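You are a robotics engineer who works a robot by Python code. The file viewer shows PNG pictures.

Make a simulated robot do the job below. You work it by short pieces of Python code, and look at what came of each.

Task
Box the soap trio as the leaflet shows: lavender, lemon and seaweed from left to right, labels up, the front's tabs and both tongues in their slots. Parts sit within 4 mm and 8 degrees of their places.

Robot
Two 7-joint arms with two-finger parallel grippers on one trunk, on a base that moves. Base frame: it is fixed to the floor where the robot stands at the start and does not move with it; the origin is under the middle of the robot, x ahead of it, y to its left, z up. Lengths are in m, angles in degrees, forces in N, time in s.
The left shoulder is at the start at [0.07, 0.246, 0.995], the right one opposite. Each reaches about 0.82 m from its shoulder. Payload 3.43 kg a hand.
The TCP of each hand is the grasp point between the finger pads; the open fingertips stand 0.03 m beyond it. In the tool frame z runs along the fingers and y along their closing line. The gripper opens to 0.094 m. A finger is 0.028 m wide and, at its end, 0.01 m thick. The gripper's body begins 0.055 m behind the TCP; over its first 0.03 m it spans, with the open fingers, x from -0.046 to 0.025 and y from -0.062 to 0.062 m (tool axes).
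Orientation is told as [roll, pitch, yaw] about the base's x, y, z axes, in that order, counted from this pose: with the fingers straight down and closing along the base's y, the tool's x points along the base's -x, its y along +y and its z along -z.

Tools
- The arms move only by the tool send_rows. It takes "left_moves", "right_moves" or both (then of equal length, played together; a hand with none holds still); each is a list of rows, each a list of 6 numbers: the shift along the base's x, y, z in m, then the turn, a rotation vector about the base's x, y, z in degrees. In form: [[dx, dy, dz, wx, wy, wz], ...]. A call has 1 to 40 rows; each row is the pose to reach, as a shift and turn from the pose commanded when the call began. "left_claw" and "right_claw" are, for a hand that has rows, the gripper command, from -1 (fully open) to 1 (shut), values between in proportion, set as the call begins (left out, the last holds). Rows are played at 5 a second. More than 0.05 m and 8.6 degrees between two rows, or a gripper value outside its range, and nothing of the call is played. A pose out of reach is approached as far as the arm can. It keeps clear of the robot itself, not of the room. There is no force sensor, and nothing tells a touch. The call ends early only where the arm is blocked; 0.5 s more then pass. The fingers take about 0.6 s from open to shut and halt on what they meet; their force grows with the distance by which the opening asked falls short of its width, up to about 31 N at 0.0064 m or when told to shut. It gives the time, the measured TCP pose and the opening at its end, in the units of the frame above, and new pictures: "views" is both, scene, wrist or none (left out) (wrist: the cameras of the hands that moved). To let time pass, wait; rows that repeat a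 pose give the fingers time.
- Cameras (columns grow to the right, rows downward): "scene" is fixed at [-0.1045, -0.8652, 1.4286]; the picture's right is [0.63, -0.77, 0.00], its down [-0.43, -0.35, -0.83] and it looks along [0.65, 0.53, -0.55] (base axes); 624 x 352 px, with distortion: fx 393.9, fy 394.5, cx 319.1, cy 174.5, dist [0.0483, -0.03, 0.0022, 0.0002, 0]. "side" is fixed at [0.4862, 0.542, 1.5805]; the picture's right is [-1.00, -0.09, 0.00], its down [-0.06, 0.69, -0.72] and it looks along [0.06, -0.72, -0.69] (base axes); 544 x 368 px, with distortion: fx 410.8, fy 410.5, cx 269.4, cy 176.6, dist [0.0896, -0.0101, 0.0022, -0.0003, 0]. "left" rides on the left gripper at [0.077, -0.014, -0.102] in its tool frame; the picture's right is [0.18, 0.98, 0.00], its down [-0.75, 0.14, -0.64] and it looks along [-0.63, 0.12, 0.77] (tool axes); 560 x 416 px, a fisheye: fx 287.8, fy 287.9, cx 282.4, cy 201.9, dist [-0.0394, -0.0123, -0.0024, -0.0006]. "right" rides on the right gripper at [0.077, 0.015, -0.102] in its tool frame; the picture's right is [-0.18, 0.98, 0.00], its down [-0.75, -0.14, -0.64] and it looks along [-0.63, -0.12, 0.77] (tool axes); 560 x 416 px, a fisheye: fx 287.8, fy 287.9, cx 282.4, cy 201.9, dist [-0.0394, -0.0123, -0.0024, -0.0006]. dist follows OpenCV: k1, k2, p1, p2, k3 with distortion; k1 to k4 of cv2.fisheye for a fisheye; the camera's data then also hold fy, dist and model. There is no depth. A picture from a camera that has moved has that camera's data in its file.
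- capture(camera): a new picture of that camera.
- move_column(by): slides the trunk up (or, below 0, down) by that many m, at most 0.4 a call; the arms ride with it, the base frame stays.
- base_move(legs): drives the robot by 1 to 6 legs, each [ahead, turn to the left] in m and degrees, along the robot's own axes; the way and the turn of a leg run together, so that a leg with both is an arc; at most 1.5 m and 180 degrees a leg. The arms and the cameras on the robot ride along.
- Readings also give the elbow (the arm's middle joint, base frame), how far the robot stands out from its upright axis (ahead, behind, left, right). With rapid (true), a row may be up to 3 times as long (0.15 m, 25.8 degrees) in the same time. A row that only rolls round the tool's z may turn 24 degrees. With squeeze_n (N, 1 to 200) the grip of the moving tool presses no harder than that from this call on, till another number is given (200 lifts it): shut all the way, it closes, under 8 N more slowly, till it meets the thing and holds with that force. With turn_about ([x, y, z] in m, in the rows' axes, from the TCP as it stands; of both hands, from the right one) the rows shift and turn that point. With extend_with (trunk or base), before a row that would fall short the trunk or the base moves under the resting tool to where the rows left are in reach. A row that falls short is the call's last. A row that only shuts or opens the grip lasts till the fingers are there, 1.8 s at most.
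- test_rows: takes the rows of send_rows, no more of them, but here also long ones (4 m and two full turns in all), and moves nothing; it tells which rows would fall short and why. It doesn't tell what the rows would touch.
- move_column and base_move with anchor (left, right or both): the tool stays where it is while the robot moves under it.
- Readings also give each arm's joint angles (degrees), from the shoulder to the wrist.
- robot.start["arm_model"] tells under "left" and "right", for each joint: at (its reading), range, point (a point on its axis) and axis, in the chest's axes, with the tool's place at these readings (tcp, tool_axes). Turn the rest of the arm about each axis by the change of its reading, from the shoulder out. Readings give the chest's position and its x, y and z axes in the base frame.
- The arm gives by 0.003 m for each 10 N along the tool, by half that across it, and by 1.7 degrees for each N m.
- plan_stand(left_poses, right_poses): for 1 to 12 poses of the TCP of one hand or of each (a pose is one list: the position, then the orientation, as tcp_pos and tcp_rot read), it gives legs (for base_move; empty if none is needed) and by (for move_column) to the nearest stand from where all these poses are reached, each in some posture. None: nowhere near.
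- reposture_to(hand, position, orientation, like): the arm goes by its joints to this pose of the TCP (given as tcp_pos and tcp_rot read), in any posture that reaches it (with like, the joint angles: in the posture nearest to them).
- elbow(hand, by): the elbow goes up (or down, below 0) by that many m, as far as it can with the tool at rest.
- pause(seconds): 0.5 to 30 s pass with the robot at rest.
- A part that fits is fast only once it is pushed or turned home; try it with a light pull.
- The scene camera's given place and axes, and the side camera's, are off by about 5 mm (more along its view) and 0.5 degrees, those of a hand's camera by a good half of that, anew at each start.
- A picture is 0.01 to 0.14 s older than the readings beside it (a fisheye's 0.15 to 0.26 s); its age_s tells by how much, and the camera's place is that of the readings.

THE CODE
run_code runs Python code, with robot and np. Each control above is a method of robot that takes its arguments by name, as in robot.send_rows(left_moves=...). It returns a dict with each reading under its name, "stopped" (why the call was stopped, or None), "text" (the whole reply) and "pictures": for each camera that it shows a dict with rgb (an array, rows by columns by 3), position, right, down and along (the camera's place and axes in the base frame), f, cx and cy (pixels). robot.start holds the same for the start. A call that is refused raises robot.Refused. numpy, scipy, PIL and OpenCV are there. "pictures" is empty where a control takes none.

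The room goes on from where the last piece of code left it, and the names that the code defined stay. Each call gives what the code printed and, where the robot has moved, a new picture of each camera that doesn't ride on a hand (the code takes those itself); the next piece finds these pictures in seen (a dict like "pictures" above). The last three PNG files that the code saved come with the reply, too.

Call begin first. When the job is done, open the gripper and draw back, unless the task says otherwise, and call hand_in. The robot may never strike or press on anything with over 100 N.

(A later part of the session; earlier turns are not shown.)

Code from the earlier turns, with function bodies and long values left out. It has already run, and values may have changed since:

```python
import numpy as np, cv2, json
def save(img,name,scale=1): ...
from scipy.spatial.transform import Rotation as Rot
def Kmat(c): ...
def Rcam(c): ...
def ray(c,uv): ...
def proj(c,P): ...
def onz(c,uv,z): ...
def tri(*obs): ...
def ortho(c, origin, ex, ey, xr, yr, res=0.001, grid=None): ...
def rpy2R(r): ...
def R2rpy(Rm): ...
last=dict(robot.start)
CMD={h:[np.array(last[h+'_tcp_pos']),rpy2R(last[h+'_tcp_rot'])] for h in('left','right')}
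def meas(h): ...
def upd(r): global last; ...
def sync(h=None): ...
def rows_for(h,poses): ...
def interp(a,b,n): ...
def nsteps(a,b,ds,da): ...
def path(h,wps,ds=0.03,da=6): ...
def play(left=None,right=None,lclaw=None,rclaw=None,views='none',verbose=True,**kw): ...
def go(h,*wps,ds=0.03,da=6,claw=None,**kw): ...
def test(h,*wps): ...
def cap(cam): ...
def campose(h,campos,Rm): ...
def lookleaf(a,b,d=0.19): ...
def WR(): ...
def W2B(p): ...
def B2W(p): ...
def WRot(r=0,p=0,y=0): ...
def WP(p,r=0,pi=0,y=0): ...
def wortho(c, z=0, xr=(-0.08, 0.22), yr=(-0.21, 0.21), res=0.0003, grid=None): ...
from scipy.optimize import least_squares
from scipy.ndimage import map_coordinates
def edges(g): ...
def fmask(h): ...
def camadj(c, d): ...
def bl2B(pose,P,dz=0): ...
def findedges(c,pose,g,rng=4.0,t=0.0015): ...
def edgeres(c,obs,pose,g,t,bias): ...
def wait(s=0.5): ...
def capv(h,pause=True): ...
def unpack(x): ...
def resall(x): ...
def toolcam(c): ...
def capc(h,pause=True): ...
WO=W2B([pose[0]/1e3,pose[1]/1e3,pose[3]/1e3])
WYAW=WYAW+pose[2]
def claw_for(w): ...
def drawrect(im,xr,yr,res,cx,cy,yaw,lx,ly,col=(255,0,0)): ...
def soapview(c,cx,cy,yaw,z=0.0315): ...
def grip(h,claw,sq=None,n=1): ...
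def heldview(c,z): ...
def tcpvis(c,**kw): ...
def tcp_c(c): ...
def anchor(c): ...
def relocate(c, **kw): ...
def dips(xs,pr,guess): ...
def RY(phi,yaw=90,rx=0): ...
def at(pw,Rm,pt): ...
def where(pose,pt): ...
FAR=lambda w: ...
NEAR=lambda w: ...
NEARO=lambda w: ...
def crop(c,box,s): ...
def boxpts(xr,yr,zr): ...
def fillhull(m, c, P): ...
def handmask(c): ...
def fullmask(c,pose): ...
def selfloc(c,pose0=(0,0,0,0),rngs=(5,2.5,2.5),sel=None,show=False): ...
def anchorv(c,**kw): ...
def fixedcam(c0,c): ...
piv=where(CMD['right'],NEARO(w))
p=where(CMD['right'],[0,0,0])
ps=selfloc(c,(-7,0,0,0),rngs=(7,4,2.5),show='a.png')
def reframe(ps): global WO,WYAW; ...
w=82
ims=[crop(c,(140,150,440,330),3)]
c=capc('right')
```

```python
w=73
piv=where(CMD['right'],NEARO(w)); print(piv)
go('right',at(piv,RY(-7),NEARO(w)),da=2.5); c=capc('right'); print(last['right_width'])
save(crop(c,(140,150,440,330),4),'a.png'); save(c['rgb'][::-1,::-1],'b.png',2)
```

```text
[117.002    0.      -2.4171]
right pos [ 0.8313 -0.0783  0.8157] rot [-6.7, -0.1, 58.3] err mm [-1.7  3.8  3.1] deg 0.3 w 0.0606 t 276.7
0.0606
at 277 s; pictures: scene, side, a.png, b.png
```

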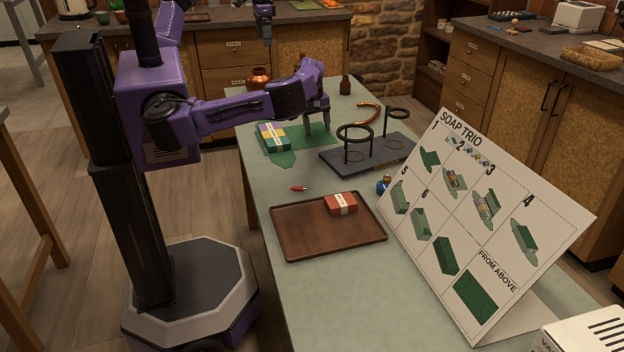

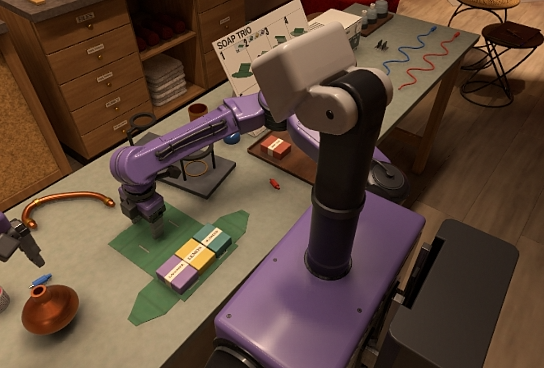

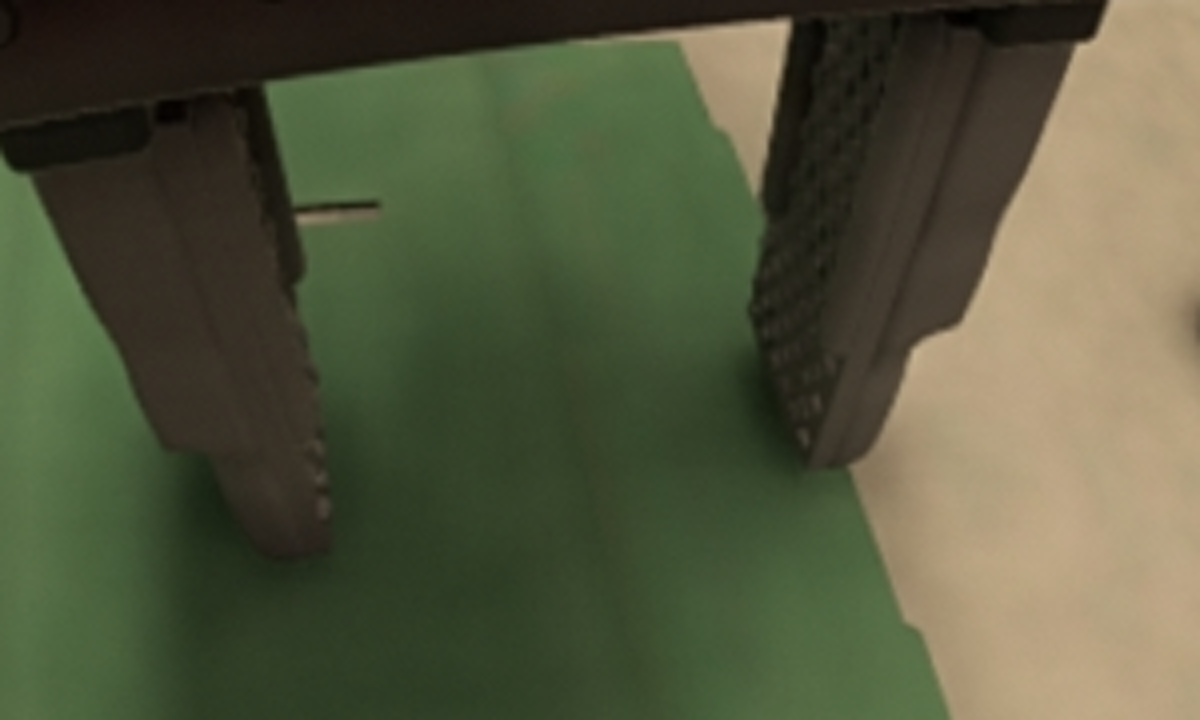

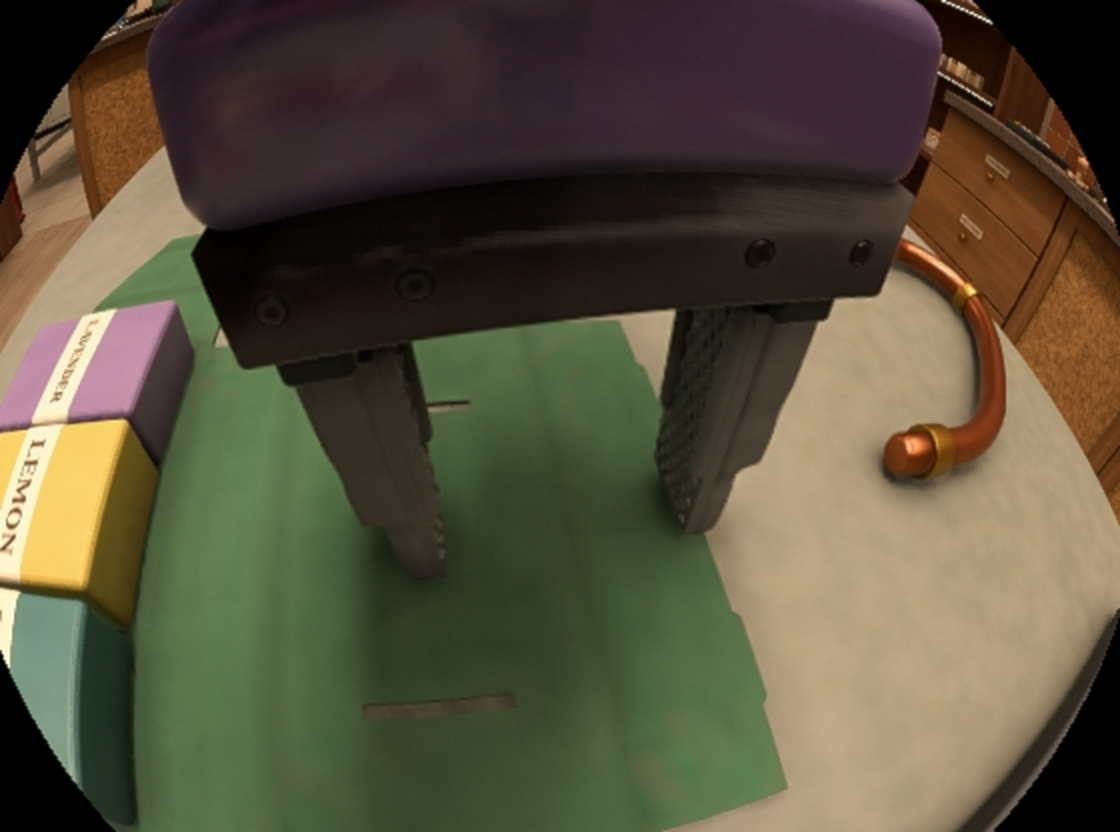

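```python
p=where(CMD['right'],[0,0,0])
go('right',at(p+[0,0,18],RY(-7),[0,0,0]),ds=0.008)
go('right',at([130,0,110],RY(0),[0,0,0]),claw=-1,squeeze_n=30)
c=capc('right'); ps=selfloc(c,(-2,0,0,0),rngs=(7,4,2.5),show='a.png'); print(ps)
reframe(ps[0]); w=94
go('right',at([203,0,12],RY(2.0),FAR(w)),ds=0.02)
c=capc('right'); print(tcpvis(c),B2W(CMD['right'][0])*1e3,B2W(c['tcp'][0])*1e3)
for z in (1,0,-0.7,-1.4):
    go('right',at([202,0,z],RY(2.0),FAR(w)),ds=0.004,verbose=False); c=capc('right'); print(z,tcpvis(c),B2W(CMD['right'][0])*1e3,last['right_tcp_rot'])
save(crop(c,(140,150,440,330),4),'b.png')
```

```text
right pos [ 0.8338 -0.0803  0.8315] rot [-6.8, 0.0, 58.4] err mm [0.8 1.8 0.9] deg 0.2 w 0.0607 t 278.2
right pos [ 0.8119 -0.0678  0.8893] rot [-0.2, 0.1, 58.6] err mm [0.5 1.  0.2] deg 0.3 w 0.0936 t 279.4
(array([ 0.137 ,  0.7175,  0.0531, -0.3608]), 83, np.float64(0.06148680690922573))
frame [ 0.7011 -0.0002  0.7791] -31.5219221776939
right pos [ 0.8364 -0.0787  0.8242] rot [1.9, 0.2, 58.5] err mm [1.4 3.6 0.5] deg 0.2 w 0.0936 t 281.2
(array([158.1981,   2.1941,  45.2945]), np.float64(-0.017852596114483553), 73, np.float64(0.07)) [157.1105   0.      44.6214] [156.3427   3.6604  45.0872]
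1 (array([156.9222,   1.693 ,  34.9287]), np.float64(0.01334545076817529), 49, np.float64(0.09)) [156.1105   0.      33.6214] [1.9, 0.0, 58.3]
0 (array([157.2214,   1.7708,  33.7711]), np.float64(-0.01572422437069791), 48, np.float64(0.08)) [156.1105   0.      32.6214] [1.9, 0.0, 58.3]
-0.7 (array([156.8337,   1.3682,  33.0327]), np.float64(-0.14226568297387654), 49, np.float64(0.1)) [156.1105   0.      31.9214] [1.8, 0.0, 58.3]
-1.4 (array([156.851 ,   1.3554,  33.0476]), np.float64(-0.1423573880481779), 49, np.float64(0.08)) [156.1105   0.      31.2214] [1.8, 0.0, 58.3]
at 286 s; pictures: scene, side, a.png, b.png
```

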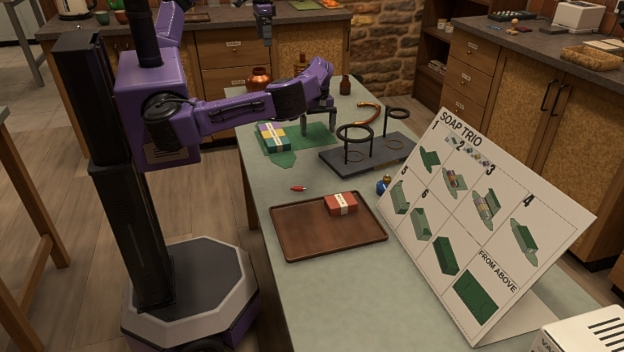

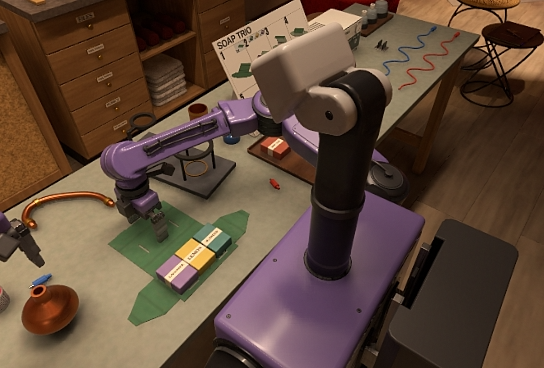

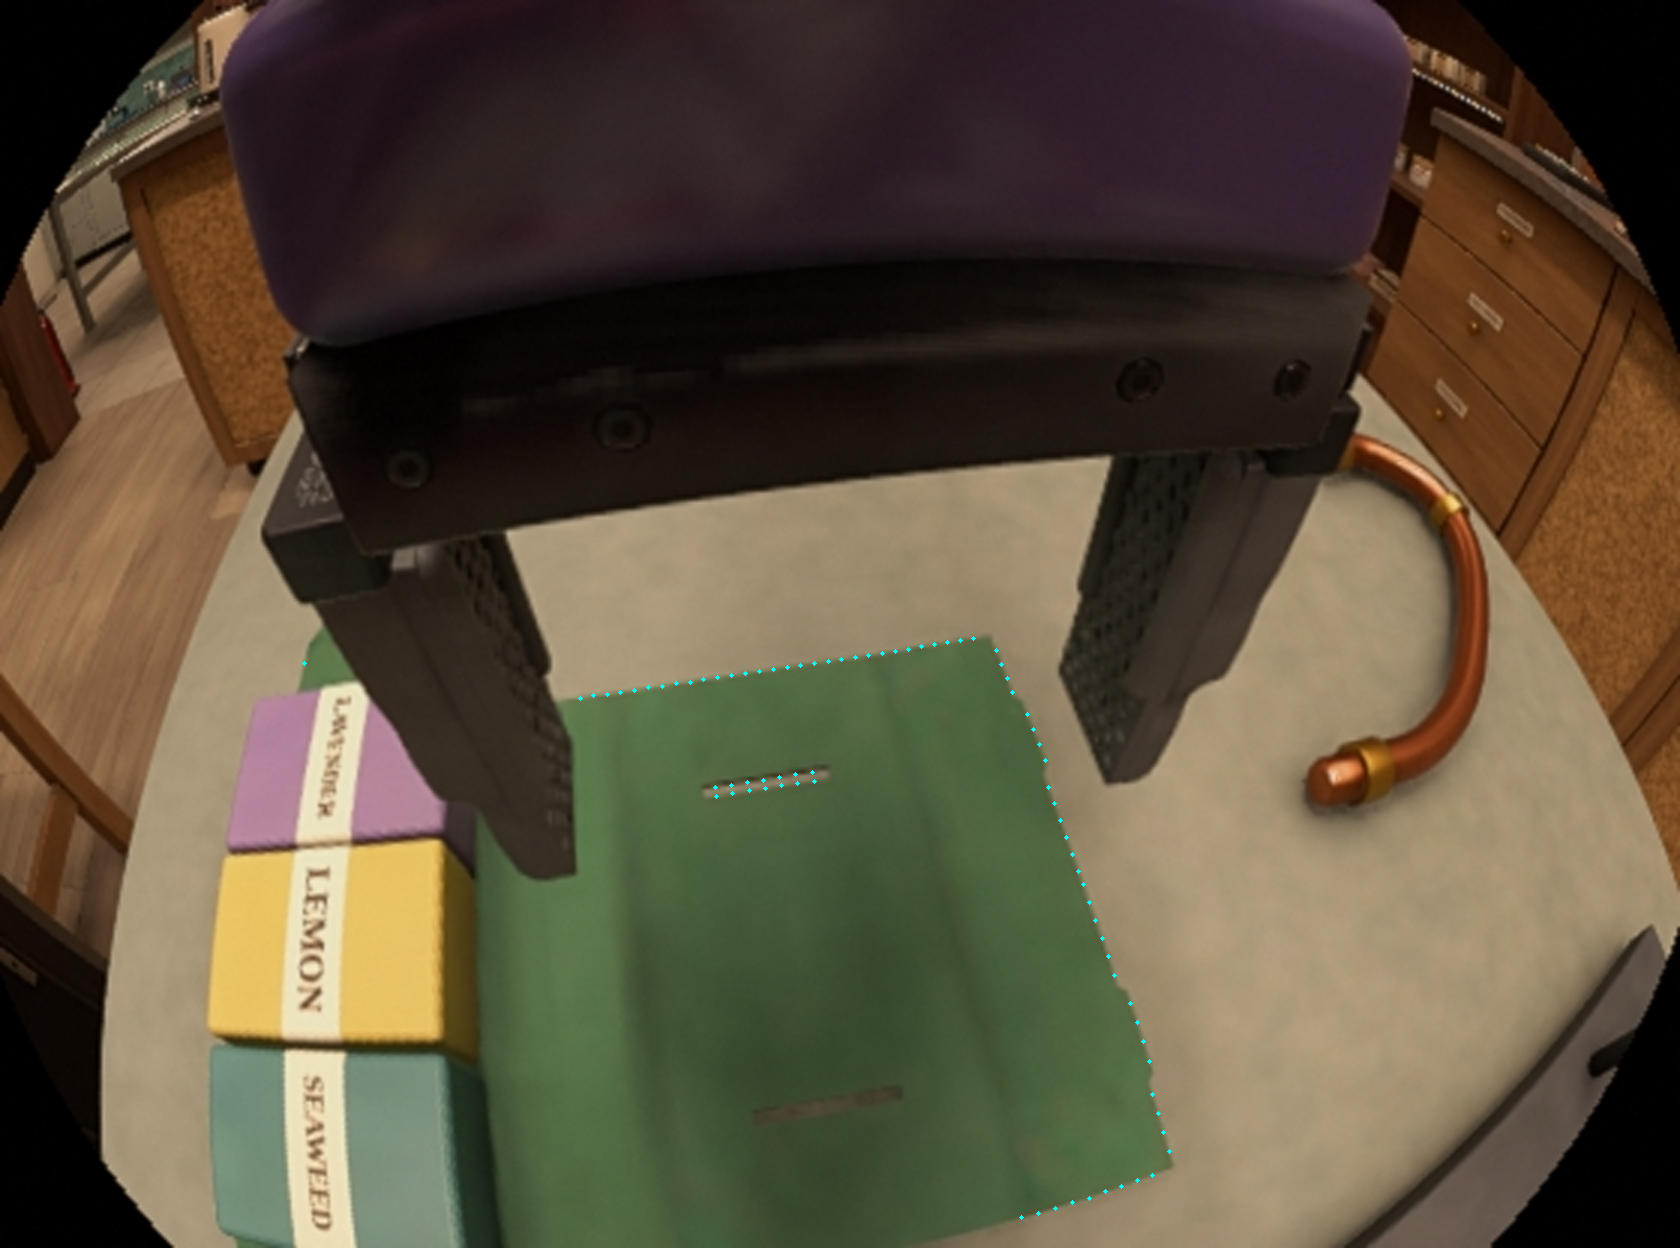

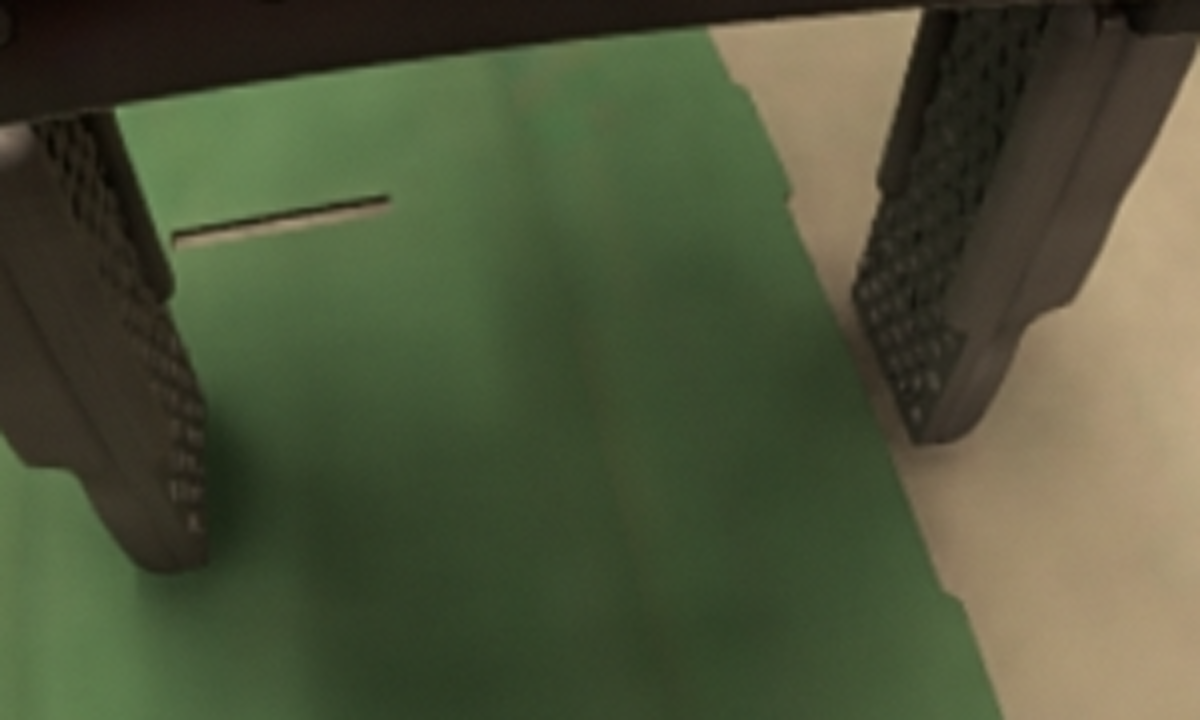

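```python
pp=[at([202,0,-0.8],RY(2.0),FAR(w)),at([199,0,-0.8],RY(2.0),FAR(w)),at([196,0,-0.8],RY(2.0),FAR(w))]
for th,sl in[(2,6),(6,8),(12,10),(18,11),(24,12),(30,13)]:
    a=np.radians(th); pp.append(at([41-sl+158.4*np.cos(a),0,-0.8+158.4*np.sin(a)],RY(2.0),FAR(w)))
r=play(right=pp,views='wrist')
c=capc('right')
save(np.hstack([r['pictures']['right']['rgb'][::-1,::-1],c['rgb'][::-1,::-1]]),'a.png',1.5)
```

```text
right pos [ 0.8034 -0.0615  0.891 ] rot [1.8, 0.0, 58.3] err mm [0.6 1.  0.9] deg 0.3 w 0.0936 t 288.2
at 289 s; pictures: scene, side, a.png
```

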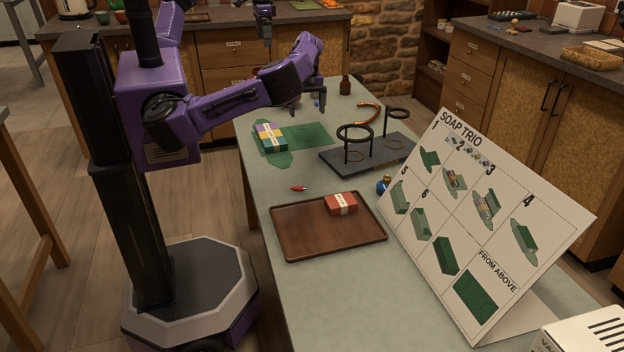

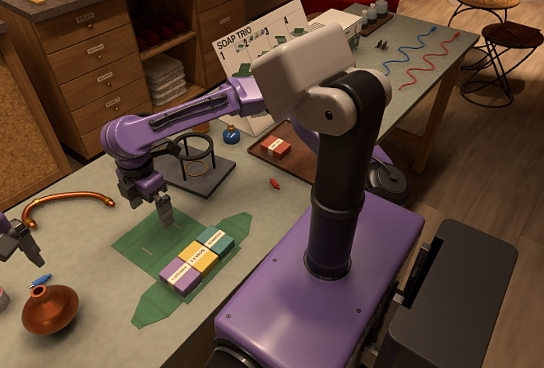

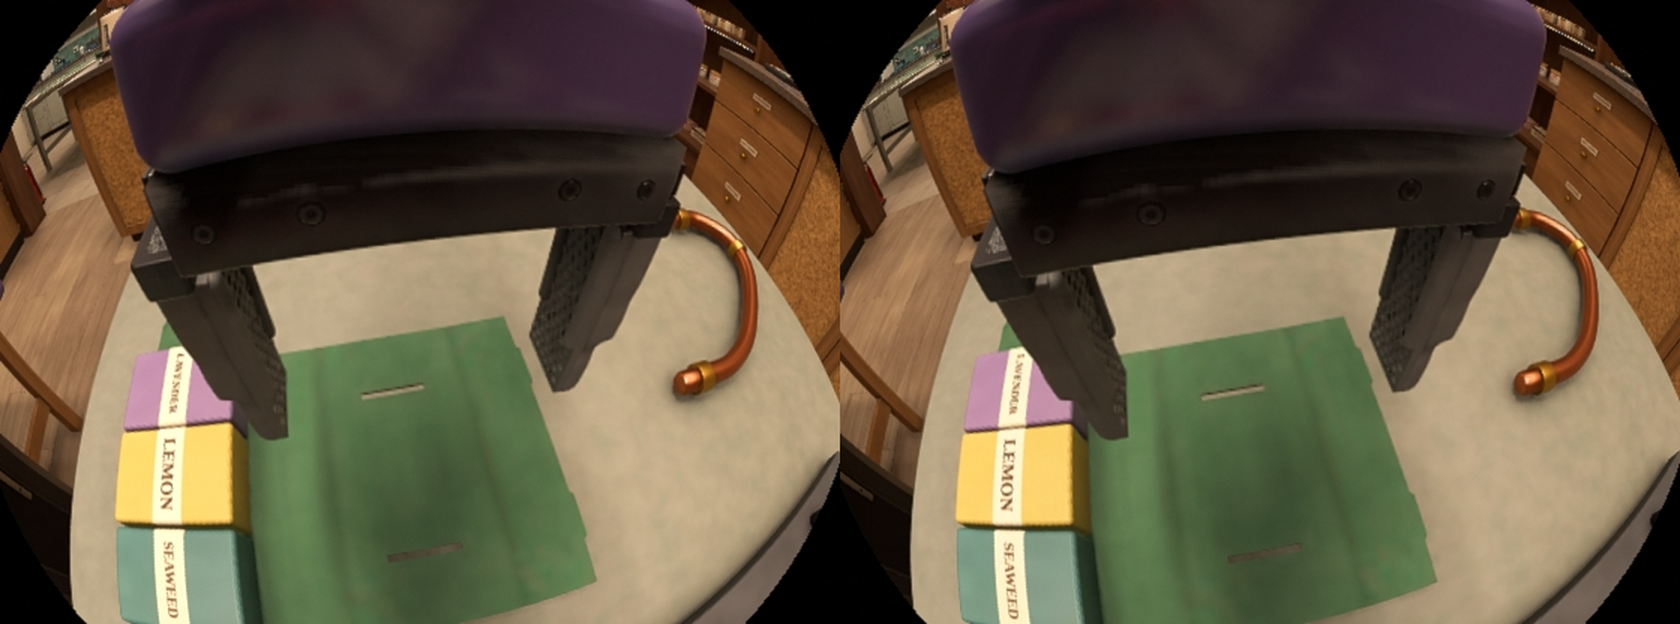

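```python
T=2.0
def Tm(Rm=np.eye(3),p=(0,0,0)):
    M=np.eye(4); M[:3,:3]=Rm; M[:3,3]=p; return M
def rot(ax,a): return Rot.from_euler(ax,a,degrees=True).as_matrix()
ST0=dict(x=0,y=0,th=0,z=0,a=0,b=0,c=0,L1=0,L2=0,L3=0,R1=0,R2=0,R3=0)
DIM=dict(hw=41.06,back=39.3,lid=82.0,front=37.1,ly=86.74,lipy=88.88,lip=-52.97,side=41.4,flap=41.5,tong=10.45,tw=17.0,te=13.2)
def frames(s):
    D=DIM; F={}
    F['floor']=Tm(rot('z',s['th']),(s['x'],s['y'],s['z']+T/2))
    F['back']=F['floor']@Tm(rot('y',-s['a']),(D['hw'],0,0))
    F['lid']=F['back']@Tm(rot('y',-s['b']),(D['back'],0,0))
    F['front']=F['lid']@Tm(rot('y',-s['c']),(D['lid'],0,0))
    for k,sg in(('L',1),('R',-1)):
        F[k+'1']=F['floor']@Tm(rot('z',90*sg)@rot('y',-s[k+'1']),(0,sg*D['lipy'],0))
        F[k+'2']=F[k+'1']@Tm(rot('y',-s[k+'2']),(D['side'],0,0))
        F[k+'3']=F[k+'2']@Tm(rot('y',-s[k+'3']),(D['flap'],0,0))
    return F
def polys():
    D=DIM; rect=lambda x0,x1,y0,y1:[(x0,y0),(x1,y0),(x1,y1),(x0,y1)]
    P={'floor':[rect(D['lip'],D['hw'],-D['lipy'],D['lipy']),rect(-42.9,-39.45,32.5,62.8)[::-1],rect(-42.9,-39.45,-62.8,-32.5)[::-1]],
       'back':[rect(0,D['back'],-D['ly'],D['ly'])],
       'lid':[rect(0,D['lid'],-D['ly'],D['ly']),rect(22.7,59.3,45,48.7)[::-1],rect(22.7,59.3,-48.7,-45)[::-1]]}
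    f=D['front']; y=D['ly']
    P['front']=[[(0,-y),(f,-y),(f,-61),(f+2,-61),(f+2,-34.5),(f,-34.5),(f,34.5),(f+2,34.5),(f+2,61),(f,61),(f,y),(0,y)]]
    for k in 'LR':
        P[k+'1']=[rect(0,D['side'],-D['hw'],D['hw'])]
        P[k+'2']=[[(0,-D['hw']),(D['flap'],-D['tw']),(D['flap'],D['tw']),(0,D['hw'])]]
        P[k+'3']=[[(0,-D['tw']),(D['tong'],-D['te']),(D['tong'],D['te']),(0,D['tw'])]]
    return P
def mpt(s,panel,p): return (frames(s)[panel]@np.r_[p,1])[:3]
def wire(c,s,scale=3,box=None,flip=True,zs=(1,-1),panels=None,gamma=0.8,hands=()):
    im=cv2.resize((255*(c['rgb']/255.)**gamma).astype(np.uint8),None,fx=scale,fy=scale,interpolation=cv2.INTER_CUBIC); F=frames(s); ov=im.copy()
    for k,pl in polys().items():
        if panels is not None and k not in panels: continue
        for poly in pl:
            for z in zs:
                pts=np.array([np.array(a)+(np.array(b)-np.array(a))*f for a,b in zip(poly,poly[1:]+poly[:1]) for f in np.linspace(0,1,9)])
                Q=(F[k]@np.c_[pts,np.full(len(pts),z*T/2),np.ones(len(pts))].T).T[:,:3]
                uv=(proj(c,W2B(Q/1e3))+0.5)*scale-0.5
                cv2.polylines(ov,[np.round(uv*16).astype(np.int32)],True,(255,0,0) if z>0 else (0,200,255),1,cv2.LINE_AA,4)
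    im=cv2.addWeighted(ov,0.6,im,0.4,0)
    if flip and c['model']=='fisheye': im=im[::-1,::-1]
    if box: im=im[box[1]*scale:box[3]*scale,box[0]*scale:box[2]*scale]
    return np.ascontiguousarray(im)
# edge samples for the fit: (panel, point, outward normal, tangent)
def samples(step=5):
    out=[]
    for k,pl in polys().items():
        for ip,poly in enumerate(pl):
            for a,b in zip(poly,poly[1:]+poly[:1]):
                a=np.array(a,float); b=np.array(b,float); L_=np.linalg.norm(b-a)
                if L_<8: continue
                t=(b-a)/L_; n=np.array([t[1],-t[0]])
                for d in np.linspace(2.5,L_-2.5,max(2,int(L_/step))): out.append((k,a+t*d,n,t))
    return out
SAMP=samples()
def silh(c,s,S,F=None):
    F=F or frames(s); C=B2W(c['position'])*1e3
    M=np.array([F[k] for k,_,_,_ in S]); p=np.array([x[1] for x in S]); n=np.array([x[2] for x in S]); t=np.array([x[3] for x in S])
    P=M[:,:3,3]+M[:,:3,0]*p[:,:1]+M[:,:3,1]*p[:,1:]; N=M[:,:3,0]*n[:,:1]+M[:,:3,1]*n[:,1:]; Tg=M[:,:3,0]*t[:,:1]+M[:,:3,1]*t[:,1:]; Z=M[:,:3,2]
    v=C-P; zs=np.sign(np.sum(v*Z,1))*np.where(np.sum(v*N,1)>0,-1,1)
    return P+Z*zs[:,None]*T/2,N,Tg
def greenness(rgb):
    f=rgb.astype(float)+4; return np.log(f[...,1]/f[...,0])
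def cardmask(c,s,sc=4,skip=None):
    H,Wd=c['rgb'].shape[:2]; m=np.zeros((H*sc,Wd*sc),np.uint8); F=frames(s)
    for k,pl in polys().items():
        if k==skip: continue
        mm=np.zeros_like(m)
        for ip,poly in enumerate(pl):
            pts=np.array([np.array(a)+(np.array(b)-np.array(a))*f for a,b in zip(poly,poly[1:]+poly[:1]) for f in np.linspace(0,1,7)])
            Q=(F[k]@np.c_[pts,np.zeros(len(pts)),np.ones(len(pts))].T).T[:,:3]
            uv=(proj(c,W2B(Q/1e3))+0.5)*sc-0.5
            cv2.fillPoly(mm,[np.round(uv).astype(np.int32)],1 if ip==0 else 0)
        m|=mm
    return m
def findedges3(c,s,rng,extra=None):
    ch=c['rgb'][...,0].astype(float); gn=greenness(c['rgb']); H,Wd=ch.shape
    M=fullmask(c,(s['x'],s['y'],s['th'],s['z'])); cm=cardmask(c,s)
    if extra is not None: M=M|extra
    P,N,Tg=silh(c,s,SAMP); U0=proj(c,W2B(P/1e3)); U1=proj(c,W2B((P+Tg)/1e3)); U2=proj(c,W2B((P+N)/1e3)); out=[]
    ss=np.arange(-rng-1,rng+1.01,0.25)
    for i,(u0,u1,u2) in enumerate(zip(U0,U1,U2)):
        if not(rng+4<u0[0]<Wd-rng-4 and rng+4<u0[1]<H-rng-4): continue
        if c['model']=='fisheye' and np.hypot(u0[0]-c['cx'],u0[1]-c['cy'])>285: continue
        tg=(u1-u0)/np.linalg.norm(u1-u0); nn=np.array([-tg[1],tg[0]]); q=nn@(u2-u0)
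        if abs(q)<0.12: continue
        nn*=np.sign(q); o=np.round((u0+1.5*nn+0.5)*4).astype(int)
        if cm[o[1],o[0]]: continue
        pts=u0+ss[:,None]*nn
        if M[np.round(pts[:,1]).astype(int),np.round(pts[:,0]).astype(int)].any(): continue
        pr=np.mean([map_coordinates(ch,(pts+k*tg)[:,::-1].T,order=1) for k in(-1,0,1)],0)
        gr=np.convolve(np.gradient(pr),np.ones(5)/5,'same'); gr[:4]=0; gr[-4:]=0; j=np.argmax(gr)
        if gr[j]<2.5: continue
        sl=slice(max(0,j-5),j+6); wv=np.maximum(gr[sl]-0.4*gr[j],0); s_=(ss[sl]*wv).sum()/wv.sum(); u=u0+s_*nn
        g_in=map_coordinates(gn,(u-2.5*nn)[::-1,None],order=1)[0]; g_out=map_coordinates(gn,(u+2.5*nn)[::-1,None],order=1)[0]
        slot=(SAMP[i][0] in('lid','floor')) and abs(SAMP[i][1][1])<65 and -45<SAMP[i][1][0]<62 and abs(SAMP[i][1][0])>5
        if g_in<0.08 or (g_out>g_in-0.12 and not slot): continue
        out.append((i,u))
    return out
def res3(c,s,obs):
    if not obs: return np.zeros(0)
    P,N,Tg=silh(c,s,[SAMP[i] for i,_ in obs]); C=B2W(c['position'])*1e3
    nrm=np.cross(P-C,Tg); nrm/=np.linalg.norm(nrm,axis=1,keepdims=True); nrm*=np.sign(np.sum(nrm*N,1))[:,None]
    return np.sum((ray(c,np.array([u for _,u in obs]))@WR())*nrm,1)*c['f']+0.24
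def fit3(cs,s0,free,rngs=(8,5,3,2.5),show=None,camfree=True,prior=None,box=None):
    s=dict(s0); cs=list(cs); nb=len(free); x=np.r_[[s[k] for k in free],np.zeros(3*len(cs))]; x0=x.copy()
    wt=np.r_[[{'z':0.6,'x':0.02,'y':0.02,'th':0.05}.get(k,0.005) if not(prior and k in prior) else prior[k] for k in free],np.full(3*len(cs),0.5 if camfree else 50)]
    def un(x):
        s=dict(s0); s.update(zip(free,map(float,x[:nb]))); out=[]
        for i,c in enumerate(cs):
            c2=dict(c); c2['position']=c['position']+x[nb+3*i:nb+3*i+3]/1e3; out.append(c2)
        return s,out
    for rng in rngs:
        s,cc=un(x); ob=[findedges3(c,s,rng) for c in cc]
        def f(x):
            s,cc=un(x); return np.concatenate([res3(c,s,o) for c,o in zip(cc,ob)]+[(x-x0)*wt])
        r=least_squares(f,x,loss='cauchy',f_scale=max(0.35,rng/6 if rng>3 else 0)); x=r.x
    s,cc=un(x); cov=np.linalg.pinv(r.jac.T@r.jac)*0.3**2
    print({k:(round(s[k],1),round(float(np.sqrt(cov[i,i])),1)) for i,k in enumerate(free)},'n',[len(o) for o in ob],'med %.2f'%np.median(abs(r.fun[:-len(x)])),'cam',x[nb:].round(1))
    if show:
        ims=[]
        for c,o in zip(cc,ob):
            im=wire(c,s,flip=False)
            for (i,u),e in zip(o,res3(c,s,o)): cv2.circle(im,tuple(np.round(u*3+1).astype(int)),2,(255,0,255) if abs(e)>0.6 else (255,255,0),-1)
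            im=im[::-1,::-1] if c['model']=='fisheye' else im
            if box: im=im[box[1]*3:box[3]*3,box[0]*3:box[2]*3]
            ims.append(im)
        for i,im in enumerate(ims[:3]): save(np.ascontiguousarray(im),show+str(i)+'.png')
    return s,cc
c1=c
go('right',at([50,-15,150],RY(0,0),[0,0,0])); c2=capc('right')
ST,_=fit3([c1,c2],dict(ST0,x=-6),['x','y','th','a','b','c'],show='f',box=(0,130,560,416))
```

```text
right pos [ 0.7358 -0.0382  0.929 ] rot [0.2, 0.0, -31.5] err mm [-0.1  0.9 -0.1] deg 0.2 w 0.0936 t 292.4
{'x': (-11.1, 0.9), 'y': (0.2, 0.6), 'th': (-0.1, 0.0), 'a': (-0.3, 0.3), 'b': (0.2, 0.5), 'c': (0.8, 0.6)} n [86, 159] med 0.08 cam [-0.5  0.1 -0.4  0.5 -0.1  0.2]
at 293 s; pictures: scene, side, f0.png, f1.png
```

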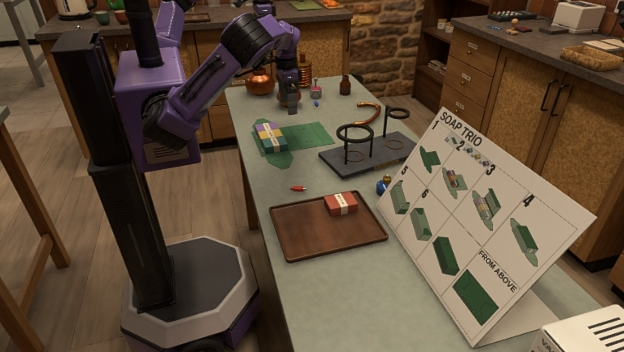

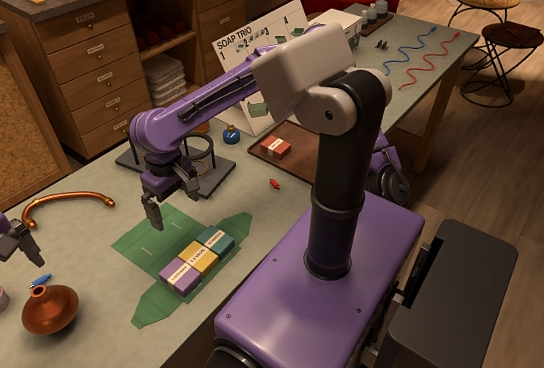

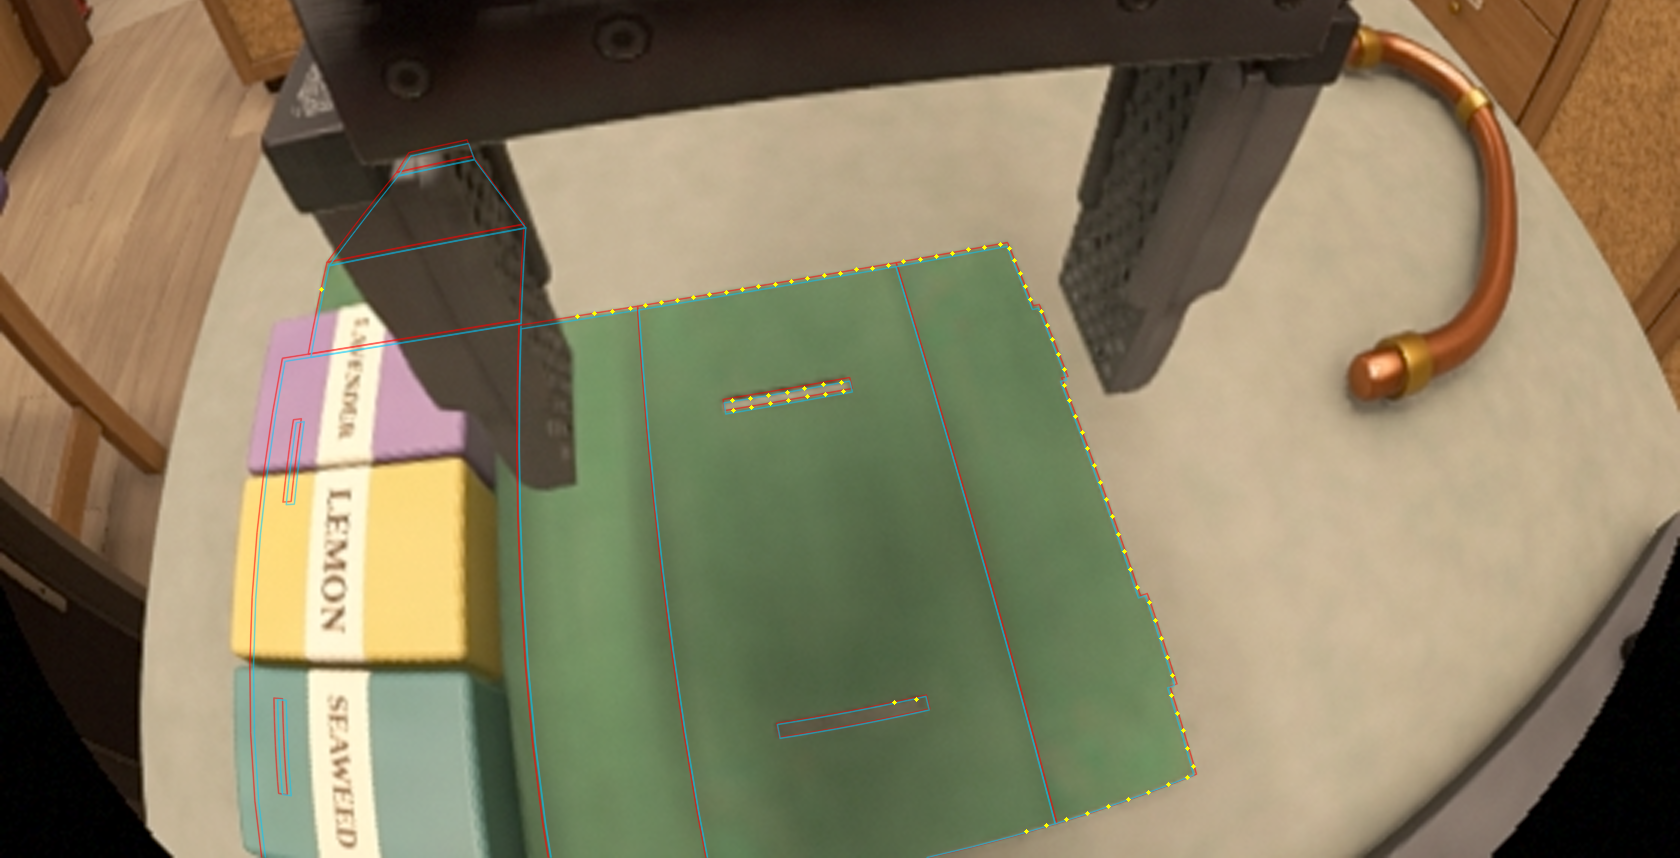

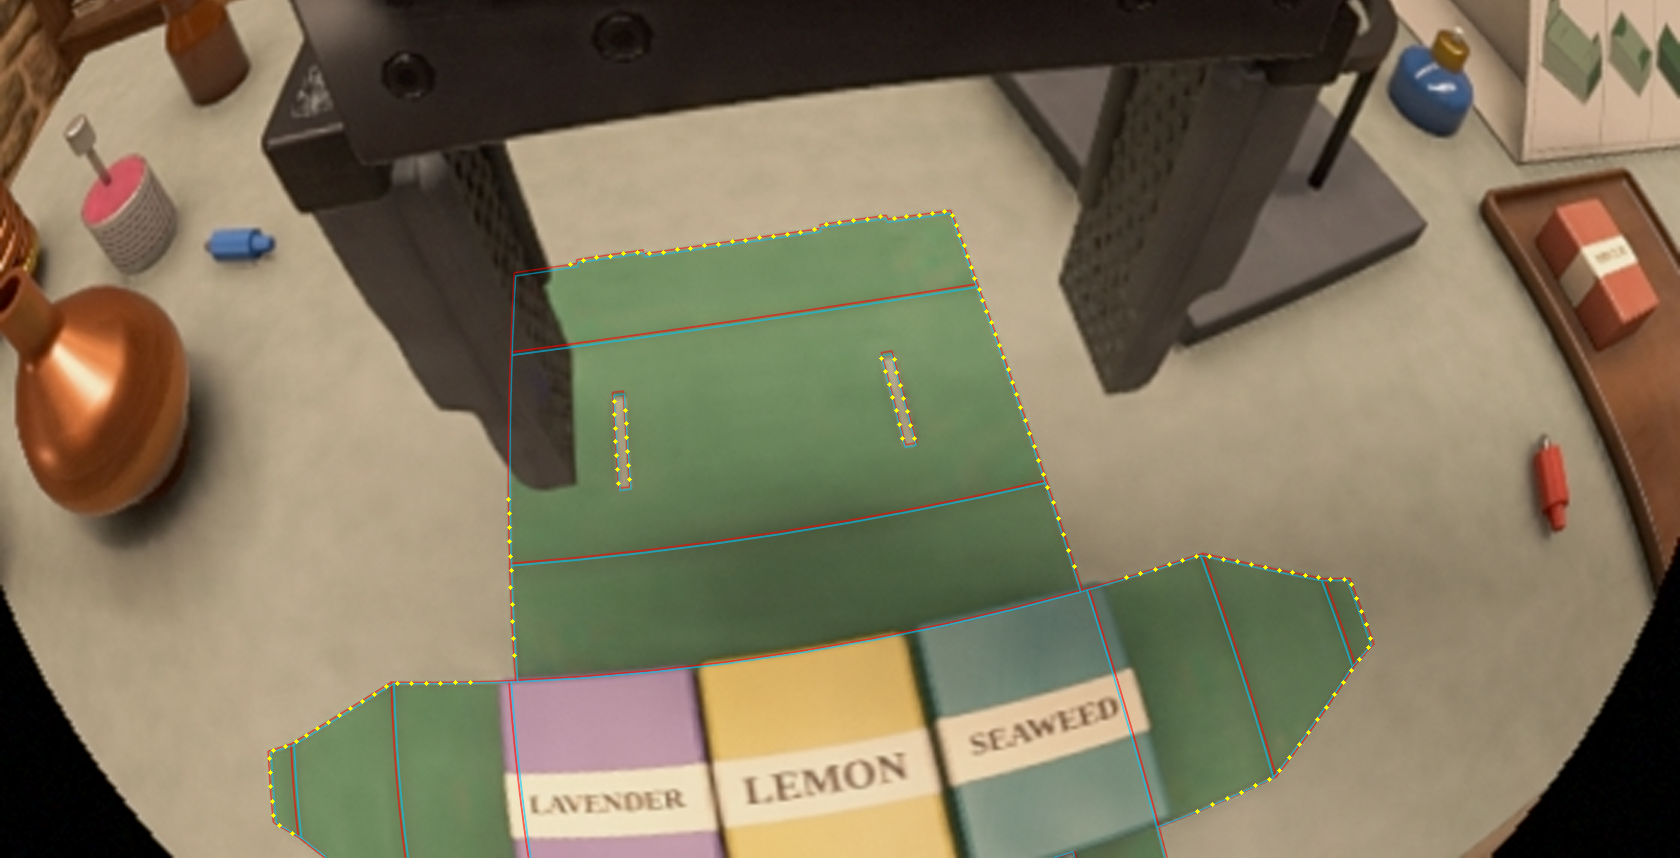

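```python
def reframe3(s):
    reframe([s['x'],s['y'],s['th']]); s.update(x=0,y=0,th=0)
reframe3(ST); ST.update(a=0,b=0,c=0); w=80
go('right',at([130,0,110],RY(0),[0,0,0]),at([202,0,10],RY(1.3),FAR(w)),claw=claw_for(0.080))
c=capc('right'); print(tcpvis(c),B2W(CMD['right'][0])*1e3,B2W(c['tcp'][0])*1e3)
p=tcpvis(c)[0]-B2W(CMD['right'][0])*1e3; dx=p[0]; print(dx)
go('right',at([200-dx,0,2],RY(1.3),FAR(w)),at([200-dx,0,-4],RY(1.3),FAR(w)),ds=0.003)
c=capc('right'); ims=[crop(c,(140,150,440,330),3)]; print(tcpvis(c),last['right_width'],last['right_tcp_rot'])
grip('right',1,5); c=capc('right',False); ims.append(crop(c,(140,150,440,330),3)); print(last['right_width'],last['right_tcp_rot'],last['time'])
w=last['right_width']*1e3
piv=where(CMD['right'],NEARO(w)); print(piv)
r=play(right=[at(piv+[-0.5,0,0],RY(-5),NEARO(w)),at(piv+[-1,0,0],RY(-12),NEARO(w))],views='wrist'); ims.append(crop(r['pictures']['right'],(140,150,440,330),3))
c=capc('right'); ims.append(crop(c,(140,150,440,330),3)); print(last['right_width'],last['time'])
save(np.vstack([np.hstack(ims[:2]),np.hstack(ims[2:])]),'a.png'); save(c['rgb'][::-1,::-1],'b.png',2)
```

```text
frame [0.6918 0.0058 0.7791] -31.585149267195575
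right pos [ 0.8294 -0.077   0.8207] rot [1.7, -0.2, 58.5] err mm [-1.   2.4 -0.3] deg 0.5 w 0.0793 t 297.0
(array([160.3789,   0.0332,  42.853 ]), np.float64(-0.14589941016281197), 46, np.float64(0.08)) [162.7136   0.      41.8995] [160.3495   1.5     42.0872]
-2.334726512726178
right pos [ 0.8299 -0.0788  0.8116] rot [1.3, -0.1, 58.5] err mm [-0.8  0.8  4.6] deg 0.1 w 0.0792 t 298.8
(array([161.8444,  -0.2275,  32.023 ]), np.float64(-0.15098571622051382), 41, np.float64(0.08)) 0.0792 [1.3, -0.1, 58.5]
right pos [ 0.8305 -0.0779  0.8103] rot [1.3, -0.2, 58.4] err mm [-0.2  1.7  3.3] deg 0.2 w 0.0704 t 304.4
0.0704 [1.3, -0.2, 58.4] 304.4
[121.1556   0.      -2.1578]
right pos [ 0.8211 -0.0726  0.8169] rot [-11.4, -0.1, 58.6] err mm [-1.9  2.3  1.1] deg 0.6 w 0.0489 t 307.2
0.0344 308.2
at 309 s; pictures: scene, side, a.png, b.png
```

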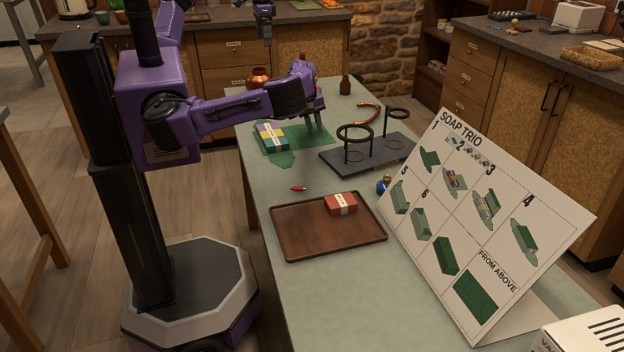

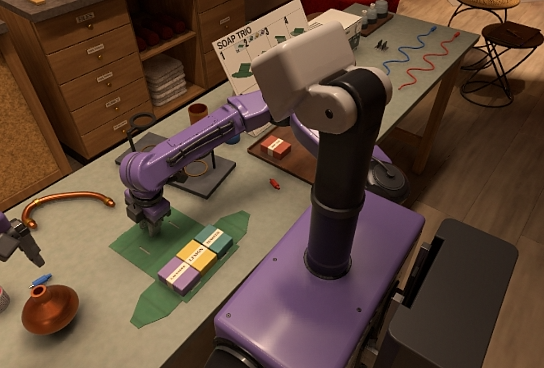

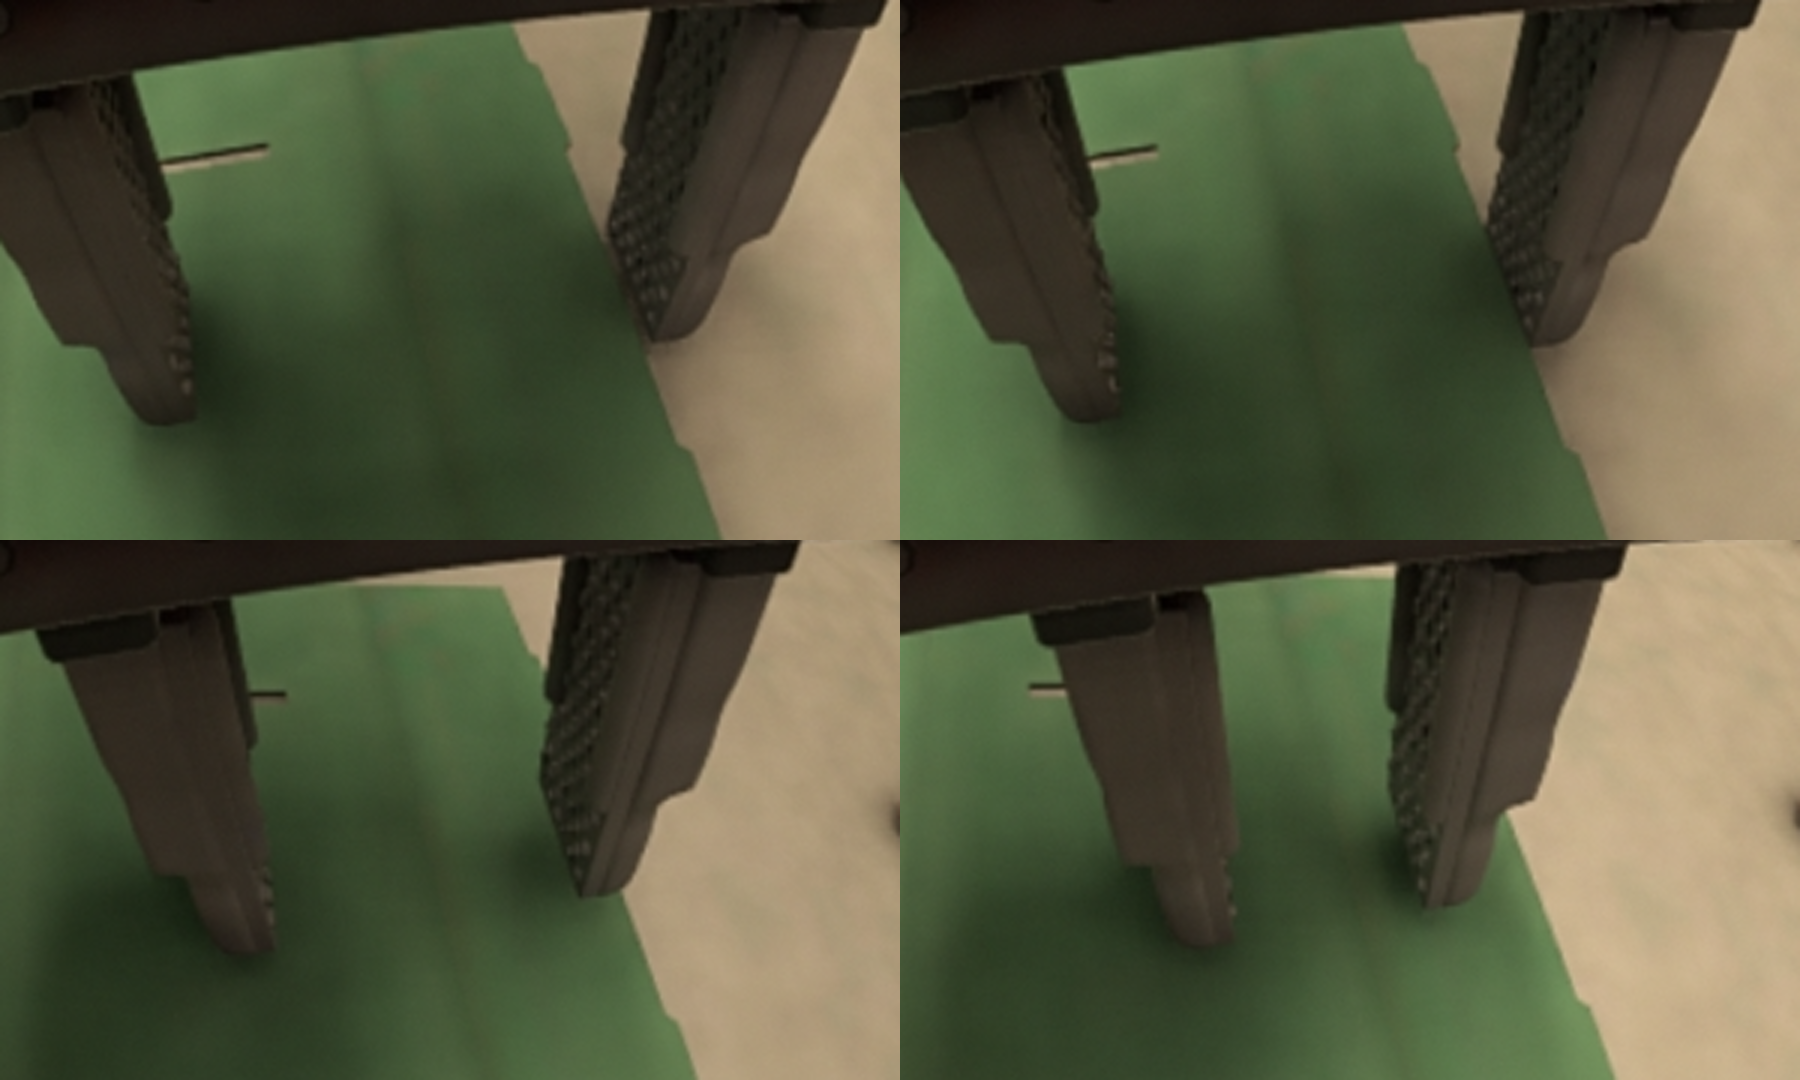

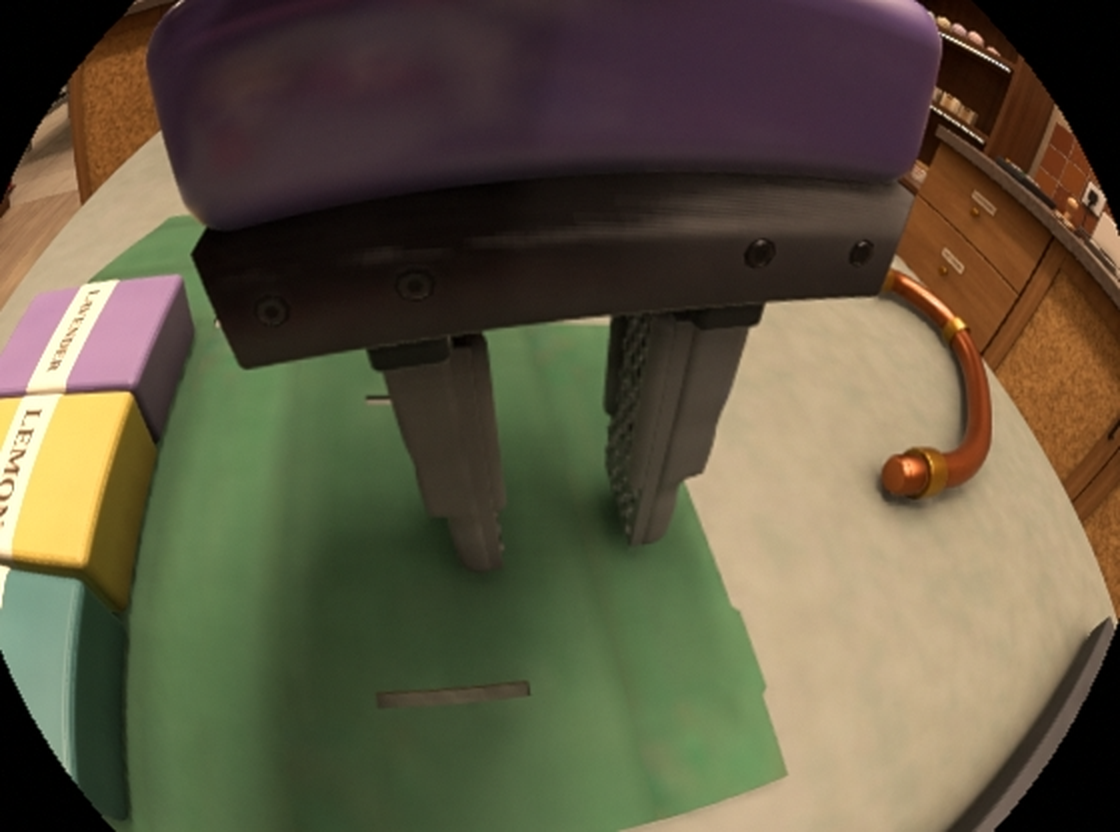

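```python
p=where(CMD['right'],[0,0,0])
go('right',at(p+[0,0,20],RY(-12),[0,0,0]),ds=0.01,claw=claw_for(0.05),squeeze_n=30)
go('right',at([130,0,110],RY(0),[0,0,0]),claw=-1)
c=capc('right'); ST,_=fit3([c],ST,['x','y','th','c']); reframe3(ST); ST['c']=0; w=94
go('right',at([204,0,10],RY(2.0),FAR(w)),ds=0.02)
c=capc('right'); print(tcpvis(c),B2W(CMD['right'][0])*1e3,B2W(c['tcp'][0])*1e3)
for z in (1,0,-0.7,-1.4):
    go('right',at([204,0,z],RY(2.0),FAR(w)),ds=0.004,verbose=False); c=capc('right'); print(z,tcpvis(c),B2W(CMD['right'][0])*1e3,last['right_tcp_rot'])
```

```text
right pos [ 0.8219 -0.0724  0.8364] rot [-11.8, -0.1, 58.5] err mm [-1.1  2.5  0.6] deg 0.2 w 0.0499 t 311.1
right pos [ 0.8012 -0.0603  0.8909] rot [0.0, -0.1, 58.5] err mm [-1.4  2.   1.8] deg 0.1 w 0.0941 t 312.2
{'x': (4.8, 0.6), 'y': (-0.1, 0.6), 'th': (0.8, 0.1), 'c': (1.4, 0.6)} n [88] med 0.06 cam [-0.   0.  -0.1]
frame [0.6958 0.0032 0.7791] -30.740964376969384
right pos [ 0.8313 -0.0767  0.8213] rot [2.1, 0.2, 59.1] err mm [-0.4  0.9 -0.4] deg 0.3 w 0.0941 t 314.1
(array([157.3786,   0.3355,  43.6476]), np.float64(0.05434596733710168), 56, np.float64(0.08)) [158.1105  -0.      42.6214] [157.2215   0.6874  42.6872]
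1 (array([157.7563,   0.5358,  35.191 ]), np.float64(0.061086644070941186), 49, np.float64(0.09)) [158.1105  -0.      33.6214] [2.1, 0.1, 59.2]
0 (array([157.7986,   0.6188,  34.094 ]), np.float64(0.0518178918007349), 50, np.float64(0.07)) [158.1105  -0.      32.6214] [2.1, 0.1, 59.2]
-0.7 (array([158.3127,   0.8276,  33.1923]), np.float64(0.09240014258701565), 50, np.float64(0.07)) [158.1105  -0.      31.9214] [2.0, 0.1, 59.1]
-1.4 (array([158.1107,   0.9552,  33.2686]), np.float64(0.09007485666444635), 52, np.float64(0.08)) [158.1105  -0.      31.2214] [2.0, 0.0, 59.1]
at 319 s; pictures: scene, side
```

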